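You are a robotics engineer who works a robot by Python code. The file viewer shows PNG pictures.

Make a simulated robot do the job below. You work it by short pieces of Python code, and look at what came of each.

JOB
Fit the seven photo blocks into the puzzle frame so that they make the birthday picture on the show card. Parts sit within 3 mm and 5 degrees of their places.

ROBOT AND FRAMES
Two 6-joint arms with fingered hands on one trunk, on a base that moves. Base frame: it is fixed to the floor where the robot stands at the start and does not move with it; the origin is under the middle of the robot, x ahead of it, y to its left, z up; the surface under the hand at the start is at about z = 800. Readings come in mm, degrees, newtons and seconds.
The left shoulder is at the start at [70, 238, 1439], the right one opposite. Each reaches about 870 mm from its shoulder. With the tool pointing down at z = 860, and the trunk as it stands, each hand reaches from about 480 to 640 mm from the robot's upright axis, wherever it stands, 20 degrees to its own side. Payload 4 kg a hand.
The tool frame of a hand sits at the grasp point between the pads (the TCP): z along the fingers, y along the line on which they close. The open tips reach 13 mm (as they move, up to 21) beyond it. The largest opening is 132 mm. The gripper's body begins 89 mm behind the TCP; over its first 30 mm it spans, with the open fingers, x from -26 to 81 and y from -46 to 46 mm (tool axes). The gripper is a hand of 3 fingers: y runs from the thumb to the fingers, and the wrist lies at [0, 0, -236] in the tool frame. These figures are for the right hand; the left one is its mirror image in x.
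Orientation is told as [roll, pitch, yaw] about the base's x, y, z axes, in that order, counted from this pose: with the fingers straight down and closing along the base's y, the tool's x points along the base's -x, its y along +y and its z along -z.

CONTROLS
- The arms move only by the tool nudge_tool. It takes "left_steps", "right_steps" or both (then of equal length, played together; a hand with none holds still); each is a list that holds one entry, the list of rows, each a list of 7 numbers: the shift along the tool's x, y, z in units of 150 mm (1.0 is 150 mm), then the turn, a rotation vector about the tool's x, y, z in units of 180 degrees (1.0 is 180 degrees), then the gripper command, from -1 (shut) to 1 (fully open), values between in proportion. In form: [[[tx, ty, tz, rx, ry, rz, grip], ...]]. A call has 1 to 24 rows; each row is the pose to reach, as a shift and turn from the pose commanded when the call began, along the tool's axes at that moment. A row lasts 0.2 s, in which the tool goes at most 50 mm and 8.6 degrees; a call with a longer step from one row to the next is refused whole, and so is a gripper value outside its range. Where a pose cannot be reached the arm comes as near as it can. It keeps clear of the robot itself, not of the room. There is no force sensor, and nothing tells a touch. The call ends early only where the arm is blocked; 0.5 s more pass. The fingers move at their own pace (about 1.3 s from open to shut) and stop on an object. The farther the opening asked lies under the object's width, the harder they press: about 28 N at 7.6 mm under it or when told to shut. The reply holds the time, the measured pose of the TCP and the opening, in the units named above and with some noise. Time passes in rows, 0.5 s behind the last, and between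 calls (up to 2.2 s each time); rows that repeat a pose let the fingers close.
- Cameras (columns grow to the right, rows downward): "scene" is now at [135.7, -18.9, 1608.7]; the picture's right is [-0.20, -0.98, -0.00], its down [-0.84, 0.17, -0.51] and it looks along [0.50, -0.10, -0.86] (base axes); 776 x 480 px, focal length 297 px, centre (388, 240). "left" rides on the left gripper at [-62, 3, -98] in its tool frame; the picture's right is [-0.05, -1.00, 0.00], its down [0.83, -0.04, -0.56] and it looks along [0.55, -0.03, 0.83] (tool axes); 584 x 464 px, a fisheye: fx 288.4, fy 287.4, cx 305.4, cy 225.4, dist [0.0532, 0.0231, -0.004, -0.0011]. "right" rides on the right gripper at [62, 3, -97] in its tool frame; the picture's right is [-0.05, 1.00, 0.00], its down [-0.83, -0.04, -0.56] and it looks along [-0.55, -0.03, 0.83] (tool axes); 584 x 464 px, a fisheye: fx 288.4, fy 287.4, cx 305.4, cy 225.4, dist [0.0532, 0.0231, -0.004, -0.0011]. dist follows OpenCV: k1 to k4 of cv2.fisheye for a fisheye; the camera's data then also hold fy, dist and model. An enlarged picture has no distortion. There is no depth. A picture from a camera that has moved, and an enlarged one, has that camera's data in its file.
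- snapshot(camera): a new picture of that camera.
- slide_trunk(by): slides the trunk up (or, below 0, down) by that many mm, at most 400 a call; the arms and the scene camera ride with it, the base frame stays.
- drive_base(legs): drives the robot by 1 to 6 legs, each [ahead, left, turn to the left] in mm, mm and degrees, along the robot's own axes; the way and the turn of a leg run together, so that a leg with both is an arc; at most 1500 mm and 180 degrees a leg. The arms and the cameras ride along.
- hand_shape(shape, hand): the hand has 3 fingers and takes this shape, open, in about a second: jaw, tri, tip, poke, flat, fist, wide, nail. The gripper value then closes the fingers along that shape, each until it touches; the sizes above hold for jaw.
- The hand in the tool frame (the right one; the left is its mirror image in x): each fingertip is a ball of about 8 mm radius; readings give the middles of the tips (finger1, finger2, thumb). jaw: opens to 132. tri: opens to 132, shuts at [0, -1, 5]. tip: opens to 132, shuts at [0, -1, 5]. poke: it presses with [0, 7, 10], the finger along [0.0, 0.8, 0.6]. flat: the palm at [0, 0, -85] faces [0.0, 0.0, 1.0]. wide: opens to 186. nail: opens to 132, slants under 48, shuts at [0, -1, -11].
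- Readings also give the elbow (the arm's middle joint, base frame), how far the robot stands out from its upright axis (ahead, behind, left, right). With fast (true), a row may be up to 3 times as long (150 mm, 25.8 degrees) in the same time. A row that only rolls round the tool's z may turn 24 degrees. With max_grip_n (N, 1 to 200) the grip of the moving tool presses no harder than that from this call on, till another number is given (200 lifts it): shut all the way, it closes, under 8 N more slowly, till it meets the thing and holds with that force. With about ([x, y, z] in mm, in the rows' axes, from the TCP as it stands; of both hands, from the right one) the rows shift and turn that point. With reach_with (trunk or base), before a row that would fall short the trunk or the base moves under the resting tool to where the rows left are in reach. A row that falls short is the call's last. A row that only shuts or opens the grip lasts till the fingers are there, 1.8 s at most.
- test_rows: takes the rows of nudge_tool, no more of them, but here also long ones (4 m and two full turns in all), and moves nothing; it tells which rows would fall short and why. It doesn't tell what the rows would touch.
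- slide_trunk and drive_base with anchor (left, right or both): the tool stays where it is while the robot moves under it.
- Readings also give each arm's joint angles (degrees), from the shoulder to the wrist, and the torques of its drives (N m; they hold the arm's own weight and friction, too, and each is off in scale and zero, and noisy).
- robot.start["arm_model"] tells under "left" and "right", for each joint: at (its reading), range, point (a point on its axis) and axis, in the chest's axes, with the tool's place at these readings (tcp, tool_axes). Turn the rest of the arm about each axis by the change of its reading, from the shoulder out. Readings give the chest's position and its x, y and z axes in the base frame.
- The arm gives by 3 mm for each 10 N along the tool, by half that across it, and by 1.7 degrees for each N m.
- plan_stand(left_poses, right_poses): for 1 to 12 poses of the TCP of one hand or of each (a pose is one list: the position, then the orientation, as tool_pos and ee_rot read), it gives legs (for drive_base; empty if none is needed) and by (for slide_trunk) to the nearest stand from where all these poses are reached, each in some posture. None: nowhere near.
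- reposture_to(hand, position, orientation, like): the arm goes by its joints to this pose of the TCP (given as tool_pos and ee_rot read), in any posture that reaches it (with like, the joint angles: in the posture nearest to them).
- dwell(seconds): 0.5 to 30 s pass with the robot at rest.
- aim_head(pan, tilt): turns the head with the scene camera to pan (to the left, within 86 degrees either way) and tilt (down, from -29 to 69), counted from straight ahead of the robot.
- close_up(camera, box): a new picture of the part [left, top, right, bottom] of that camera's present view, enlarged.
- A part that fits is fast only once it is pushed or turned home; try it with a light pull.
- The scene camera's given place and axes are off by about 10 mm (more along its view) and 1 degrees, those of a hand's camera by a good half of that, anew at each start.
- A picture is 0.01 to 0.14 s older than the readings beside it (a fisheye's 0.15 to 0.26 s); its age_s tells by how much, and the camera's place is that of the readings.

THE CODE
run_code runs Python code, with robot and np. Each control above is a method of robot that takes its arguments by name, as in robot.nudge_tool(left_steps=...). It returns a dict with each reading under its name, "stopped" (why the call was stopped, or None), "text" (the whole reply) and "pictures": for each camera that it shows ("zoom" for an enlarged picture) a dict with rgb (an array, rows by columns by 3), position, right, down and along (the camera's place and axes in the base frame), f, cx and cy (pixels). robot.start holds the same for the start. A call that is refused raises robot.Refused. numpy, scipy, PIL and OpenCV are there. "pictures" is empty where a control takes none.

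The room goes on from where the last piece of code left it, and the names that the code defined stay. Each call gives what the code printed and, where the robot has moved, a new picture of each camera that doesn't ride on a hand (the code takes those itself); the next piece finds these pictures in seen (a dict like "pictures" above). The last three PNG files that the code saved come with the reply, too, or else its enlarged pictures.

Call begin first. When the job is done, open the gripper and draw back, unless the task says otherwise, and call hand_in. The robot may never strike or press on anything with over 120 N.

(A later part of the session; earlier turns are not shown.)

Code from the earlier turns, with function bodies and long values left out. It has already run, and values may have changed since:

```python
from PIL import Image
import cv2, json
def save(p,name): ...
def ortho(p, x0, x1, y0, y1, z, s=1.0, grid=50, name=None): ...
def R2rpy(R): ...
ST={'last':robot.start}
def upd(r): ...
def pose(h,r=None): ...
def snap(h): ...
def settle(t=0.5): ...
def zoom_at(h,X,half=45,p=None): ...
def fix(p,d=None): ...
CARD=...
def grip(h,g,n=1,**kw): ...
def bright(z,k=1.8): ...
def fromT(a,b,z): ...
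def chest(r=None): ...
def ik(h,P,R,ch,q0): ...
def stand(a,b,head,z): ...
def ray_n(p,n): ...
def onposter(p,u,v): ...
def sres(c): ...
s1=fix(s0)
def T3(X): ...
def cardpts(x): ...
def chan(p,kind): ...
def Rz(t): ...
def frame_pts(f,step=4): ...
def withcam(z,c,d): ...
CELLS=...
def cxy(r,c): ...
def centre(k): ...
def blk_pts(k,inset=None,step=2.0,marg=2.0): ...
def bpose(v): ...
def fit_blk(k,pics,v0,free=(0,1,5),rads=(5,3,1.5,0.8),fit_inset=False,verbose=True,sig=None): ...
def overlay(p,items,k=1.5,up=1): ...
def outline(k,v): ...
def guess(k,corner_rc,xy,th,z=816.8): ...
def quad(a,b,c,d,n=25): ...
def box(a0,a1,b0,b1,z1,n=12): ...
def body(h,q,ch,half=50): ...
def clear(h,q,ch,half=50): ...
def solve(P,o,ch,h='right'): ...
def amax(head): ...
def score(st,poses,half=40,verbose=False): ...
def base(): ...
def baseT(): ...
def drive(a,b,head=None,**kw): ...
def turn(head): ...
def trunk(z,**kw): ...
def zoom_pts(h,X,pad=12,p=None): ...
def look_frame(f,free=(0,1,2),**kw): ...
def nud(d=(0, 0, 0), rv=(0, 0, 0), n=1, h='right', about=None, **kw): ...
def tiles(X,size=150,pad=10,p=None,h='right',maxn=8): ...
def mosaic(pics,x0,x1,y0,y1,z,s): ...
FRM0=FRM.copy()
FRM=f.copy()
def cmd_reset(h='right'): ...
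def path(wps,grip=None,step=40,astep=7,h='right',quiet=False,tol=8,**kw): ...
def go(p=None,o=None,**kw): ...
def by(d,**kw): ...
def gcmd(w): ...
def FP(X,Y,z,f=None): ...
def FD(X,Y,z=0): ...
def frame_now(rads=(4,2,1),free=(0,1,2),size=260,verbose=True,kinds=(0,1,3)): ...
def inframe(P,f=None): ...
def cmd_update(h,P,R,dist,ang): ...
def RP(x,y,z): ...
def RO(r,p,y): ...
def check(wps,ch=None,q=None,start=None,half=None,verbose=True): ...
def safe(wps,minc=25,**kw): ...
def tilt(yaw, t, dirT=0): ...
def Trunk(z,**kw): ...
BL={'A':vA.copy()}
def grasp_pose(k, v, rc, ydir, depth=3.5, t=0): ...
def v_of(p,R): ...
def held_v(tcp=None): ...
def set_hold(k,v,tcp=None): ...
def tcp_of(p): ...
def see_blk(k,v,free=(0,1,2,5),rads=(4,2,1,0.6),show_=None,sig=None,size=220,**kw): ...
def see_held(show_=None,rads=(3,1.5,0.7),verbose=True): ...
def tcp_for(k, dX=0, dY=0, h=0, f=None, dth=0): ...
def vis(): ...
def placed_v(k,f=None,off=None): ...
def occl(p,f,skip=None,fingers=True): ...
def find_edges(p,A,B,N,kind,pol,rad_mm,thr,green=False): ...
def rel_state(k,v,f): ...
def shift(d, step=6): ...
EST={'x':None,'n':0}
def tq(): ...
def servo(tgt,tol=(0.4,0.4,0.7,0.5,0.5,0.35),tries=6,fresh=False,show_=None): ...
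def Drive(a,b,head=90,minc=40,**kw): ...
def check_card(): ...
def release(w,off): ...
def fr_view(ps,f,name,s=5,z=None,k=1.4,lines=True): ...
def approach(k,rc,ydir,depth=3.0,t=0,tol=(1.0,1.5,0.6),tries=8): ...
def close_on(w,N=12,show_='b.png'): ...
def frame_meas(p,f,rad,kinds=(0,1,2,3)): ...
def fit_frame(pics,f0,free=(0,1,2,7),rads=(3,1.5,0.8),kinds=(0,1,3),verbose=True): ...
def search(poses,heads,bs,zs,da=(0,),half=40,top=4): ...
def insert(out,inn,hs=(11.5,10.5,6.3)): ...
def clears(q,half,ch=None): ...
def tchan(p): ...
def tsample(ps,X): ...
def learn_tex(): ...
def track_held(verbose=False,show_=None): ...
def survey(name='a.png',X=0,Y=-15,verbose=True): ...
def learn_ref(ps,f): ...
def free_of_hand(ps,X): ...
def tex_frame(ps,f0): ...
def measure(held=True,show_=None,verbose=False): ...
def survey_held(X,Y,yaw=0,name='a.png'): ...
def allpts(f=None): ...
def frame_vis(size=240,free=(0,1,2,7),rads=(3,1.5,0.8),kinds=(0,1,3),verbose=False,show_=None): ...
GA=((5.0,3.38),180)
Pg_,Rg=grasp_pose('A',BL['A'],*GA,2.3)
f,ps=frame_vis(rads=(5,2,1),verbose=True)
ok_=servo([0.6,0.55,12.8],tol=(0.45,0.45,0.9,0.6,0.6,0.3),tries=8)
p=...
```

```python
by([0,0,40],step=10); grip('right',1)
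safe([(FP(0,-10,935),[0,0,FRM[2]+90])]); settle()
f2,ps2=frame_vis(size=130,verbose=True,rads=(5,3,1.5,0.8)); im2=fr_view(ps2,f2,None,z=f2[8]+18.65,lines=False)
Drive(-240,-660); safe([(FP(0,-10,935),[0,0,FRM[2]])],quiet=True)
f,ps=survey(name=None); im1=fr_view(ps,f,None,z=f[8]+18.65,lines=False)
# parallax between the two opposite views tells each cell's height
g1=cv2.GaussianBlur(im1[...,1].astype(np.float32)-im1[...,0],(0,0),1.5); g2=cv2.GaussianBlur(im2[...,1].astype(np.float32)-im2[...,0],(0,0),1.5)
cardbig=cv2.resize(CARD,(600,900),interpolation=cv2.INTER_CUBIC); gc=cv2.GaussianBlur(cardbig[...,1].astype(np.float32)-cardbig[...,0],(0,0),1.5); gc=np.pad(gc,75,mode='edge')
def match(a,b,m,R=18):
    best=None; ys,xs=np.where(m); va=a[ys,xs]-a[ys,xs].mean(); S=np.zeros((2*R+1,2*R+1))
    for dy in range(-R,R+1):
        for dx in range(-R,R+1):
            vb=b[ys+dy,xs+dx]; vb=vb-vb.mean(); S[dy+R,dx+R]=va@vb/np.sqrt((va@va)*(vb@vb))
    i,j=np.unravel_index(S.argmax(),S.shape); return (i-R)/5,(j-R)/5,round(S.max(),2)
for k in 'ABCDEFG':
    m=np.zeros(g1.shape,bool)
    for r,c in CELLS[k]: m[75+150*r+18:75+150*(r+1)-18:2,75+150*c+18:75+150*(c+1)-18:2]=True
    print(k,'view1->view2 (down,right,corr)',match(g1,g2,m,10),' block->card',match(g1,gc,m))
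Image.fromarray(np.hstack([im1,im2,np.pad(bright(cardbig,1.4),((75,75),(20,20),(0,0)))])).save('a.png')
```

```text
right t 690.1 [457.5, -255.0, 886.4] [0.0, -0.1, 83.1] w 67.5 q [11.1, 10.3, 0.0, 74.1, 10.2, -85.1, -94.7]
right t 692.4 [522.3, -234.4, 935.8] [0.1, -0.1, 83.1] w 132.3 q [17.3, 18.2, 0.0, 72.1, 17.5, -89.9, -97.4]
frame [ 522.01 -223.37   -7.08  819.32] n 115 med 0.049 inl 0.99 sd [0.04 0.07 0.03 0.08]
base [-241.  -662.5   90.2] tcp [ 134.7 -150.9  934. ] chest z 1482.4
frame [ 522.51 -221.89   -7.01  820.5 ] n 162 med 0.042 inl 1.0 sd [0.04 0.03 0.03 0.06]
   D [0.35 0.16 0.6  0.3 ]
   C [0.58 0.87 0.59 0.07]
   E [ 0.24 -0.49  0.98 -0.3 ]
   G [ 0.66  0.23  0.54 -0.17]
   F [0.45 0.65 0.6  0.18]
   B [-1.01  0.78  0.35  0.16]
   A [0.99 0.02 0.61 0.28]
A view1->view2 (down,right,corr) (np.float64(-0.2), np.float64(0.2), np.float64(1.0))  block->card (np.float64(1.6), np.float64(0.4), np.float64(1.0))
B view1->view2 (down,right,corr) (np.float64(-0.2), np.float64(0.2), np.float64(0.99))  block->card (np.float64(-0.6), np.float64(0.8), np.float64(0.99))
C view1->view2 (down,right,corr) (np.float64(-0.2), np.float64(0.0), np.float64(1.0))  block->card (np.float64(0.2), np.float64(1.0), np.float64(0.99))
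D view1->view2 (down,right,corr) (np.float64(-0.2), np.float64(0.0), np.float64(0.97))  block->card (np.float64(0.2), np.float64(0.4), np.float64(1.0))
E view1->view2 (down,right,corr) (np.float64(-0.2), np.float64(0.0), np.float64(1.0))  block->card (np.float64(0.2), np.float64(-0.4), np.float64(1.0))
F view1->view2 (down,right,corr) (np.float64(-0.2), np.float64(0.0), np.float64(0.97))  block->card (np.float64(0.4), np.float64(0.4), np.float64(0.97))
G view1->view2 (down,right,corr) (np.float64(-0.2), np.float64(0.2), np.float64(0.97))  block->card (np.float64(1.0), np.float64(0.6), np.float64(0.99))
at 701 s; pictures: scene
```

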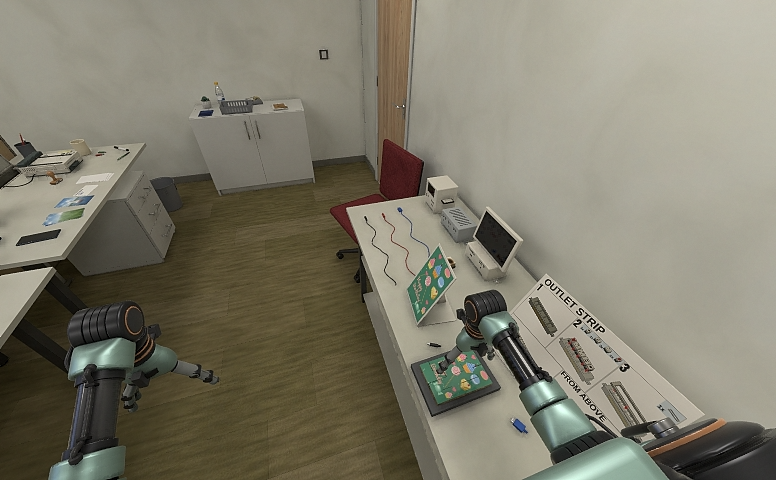

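```python
Image.fromarray(cv2.resize(np.hstack([im1,np.pad(bright(cardbig,1.4),((75,75),(20,20),(0,0)))]),None,fx=0.8,fy=0.8,interpolation=cv2.INTER_AREA)).save('a.png')
safe([(FP(-30,-30,1000),[0,0,FRM[2]]),(RP(450,-330,1030),RO(0,0,-60))])
Drive(-450,-640)
upd(robot.aim_head(pan=-60,tilt=42)); settle(2)
s_=fix(snap('scene'))
o1=ortho(s1,330,1000,-950,750,803,0.8); o2=ortho(s_,330,1000,-950,750,803,0.8)
Image.fromarray(np.vstack([o1,o2])).save('b.png')
save(zoom_at('scene',FP(0,0,828),45,s_),'c.png')
print('frame from its first place',np.hypot(*(FRM-FRM0)[:2]).round(1),(FRM-FRM0)[2].round(1))
```

```text
right t 704.8 [474.0, -222.4, 1030.0] [-0.1, 0.0, 21.9] w 132.3 q [7.8, 19.1, 0.0, 102.9, 20.1, -109.9, -26.0]
base [-448.  -634.8   89.6] tcp [-117.5 -189.6 1030. ] chest z 1481.7
frame from its first place 31.0 1.6
at 710 s; pictures: scene, a.png, b.png, c.png
```

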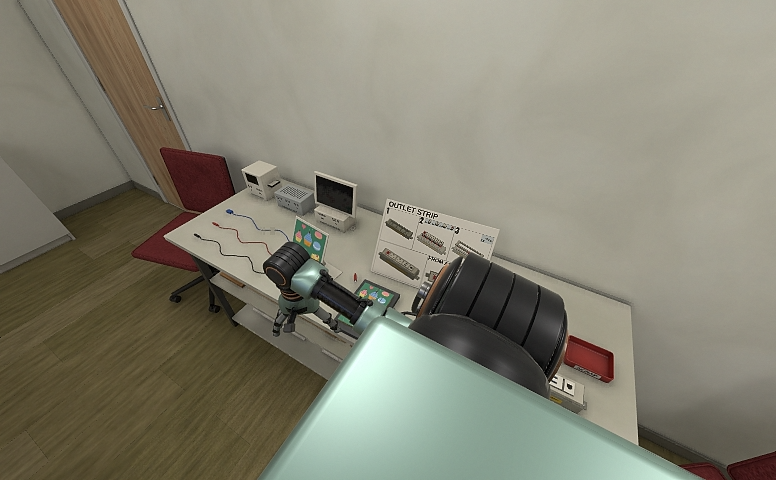

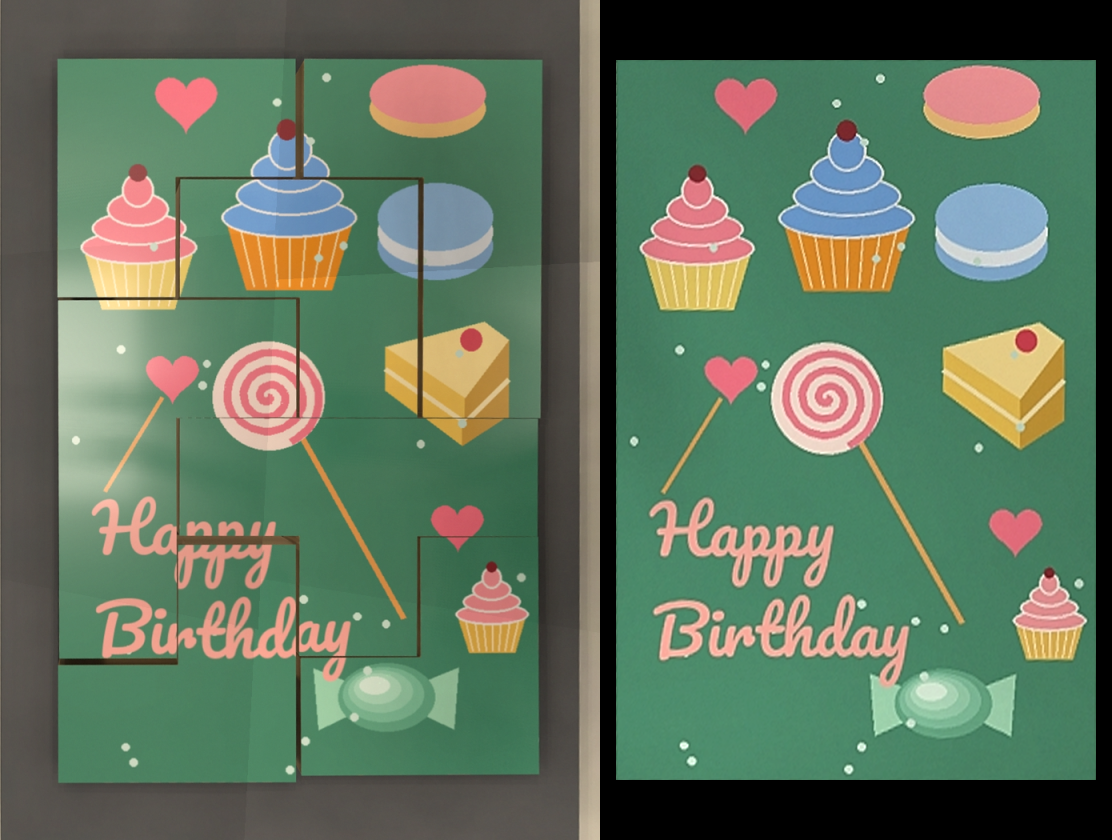

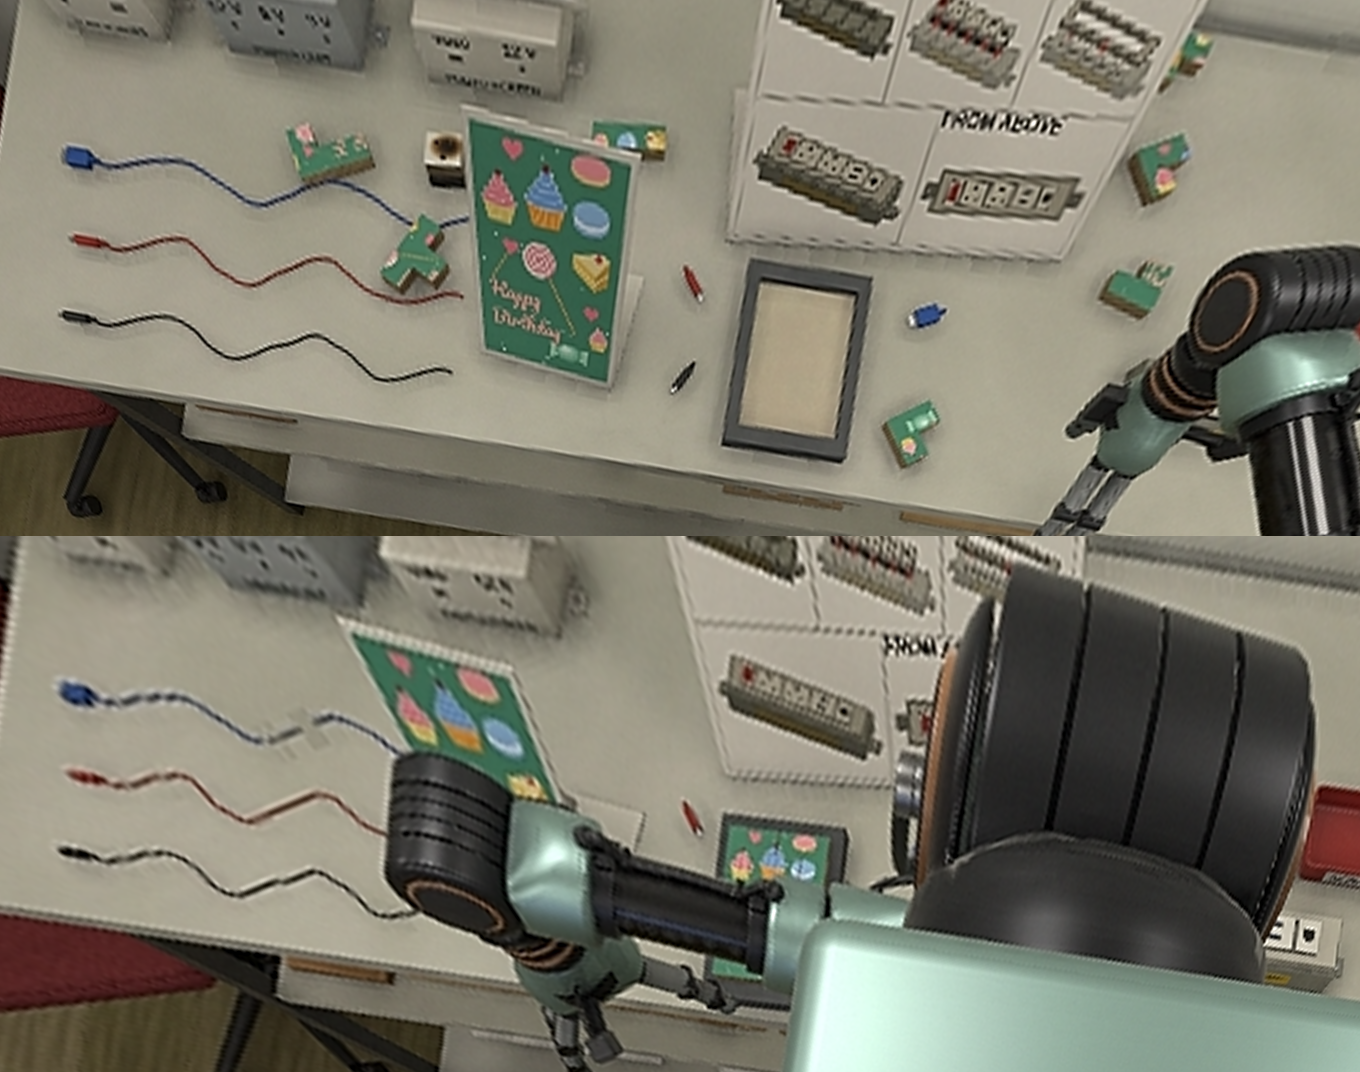

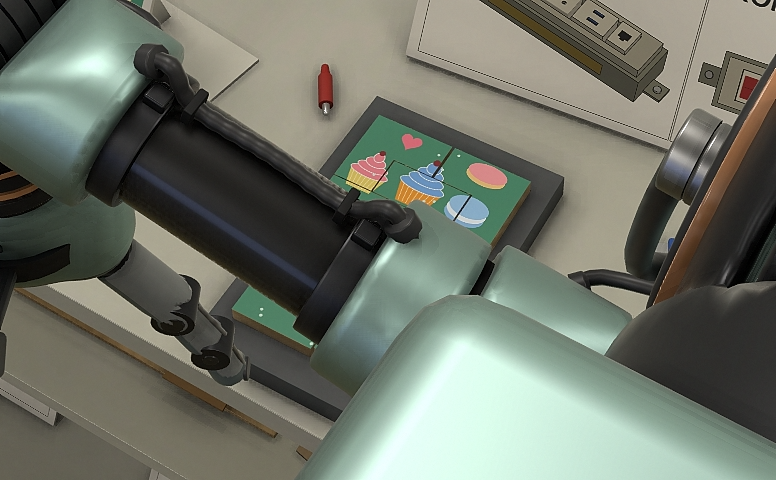

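```python
safe([(RP(520,-250,960),RO(0,0,-60))]); Drive(-450,-760); upd(robot.aim_head(pan=-35,tilt=42)); settle(1)
s_=fix(snap('scene')); save(zoom_at('scene',fromT(260,380,805),55,s_),'a.png'); save(zoom_at('scene',FP(0,0,828),50,s_),'b.png')
r=ST['last']; print(r['right_grip_width'],r['left_grip_width'],T3(pose('right')[0]),T3(pose('left')[0]))
```

```text
right t 711.8 [214.5, -87.7, 960.9] [-0.2, 0.0, 21.1] w 132.3 q [18.7, 2.0, 0.0, 78.5, 1.8, -97.3, -30.7]
base [-448.7 -760.4   90. ] tcp [-197.6 -242.2  961. ] chest z 1482.4
132.3 131.9 [-196.4 -241.7  961. ] [-748.2 -239.8 1046. ]
at 716 s; pictures: scene, a.png, b.png
```

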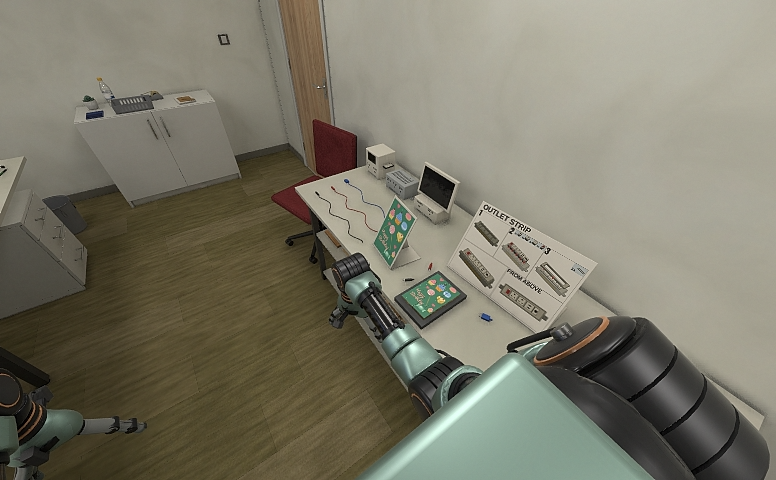

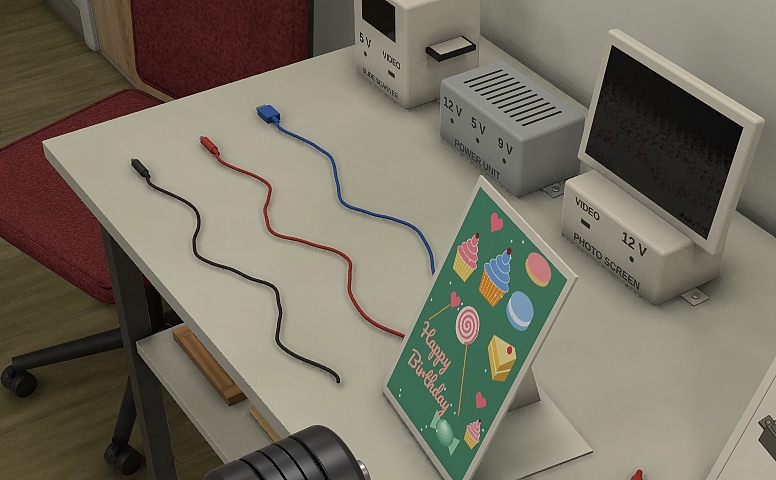

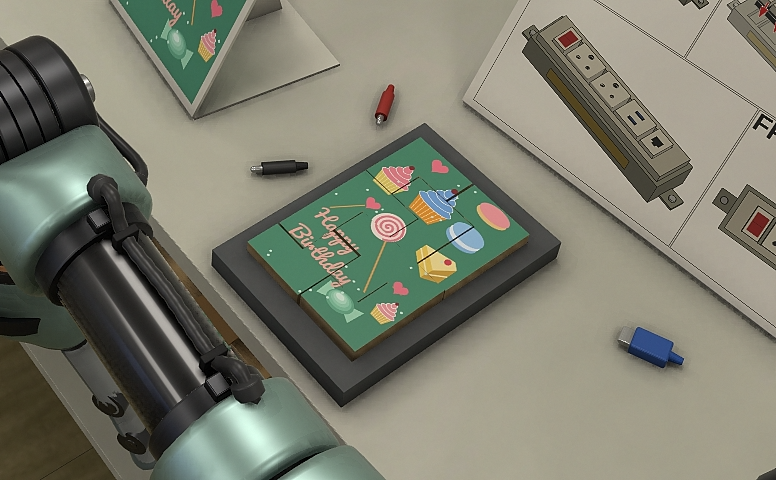

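Request:
hand_in()

```text
Handed in.
```

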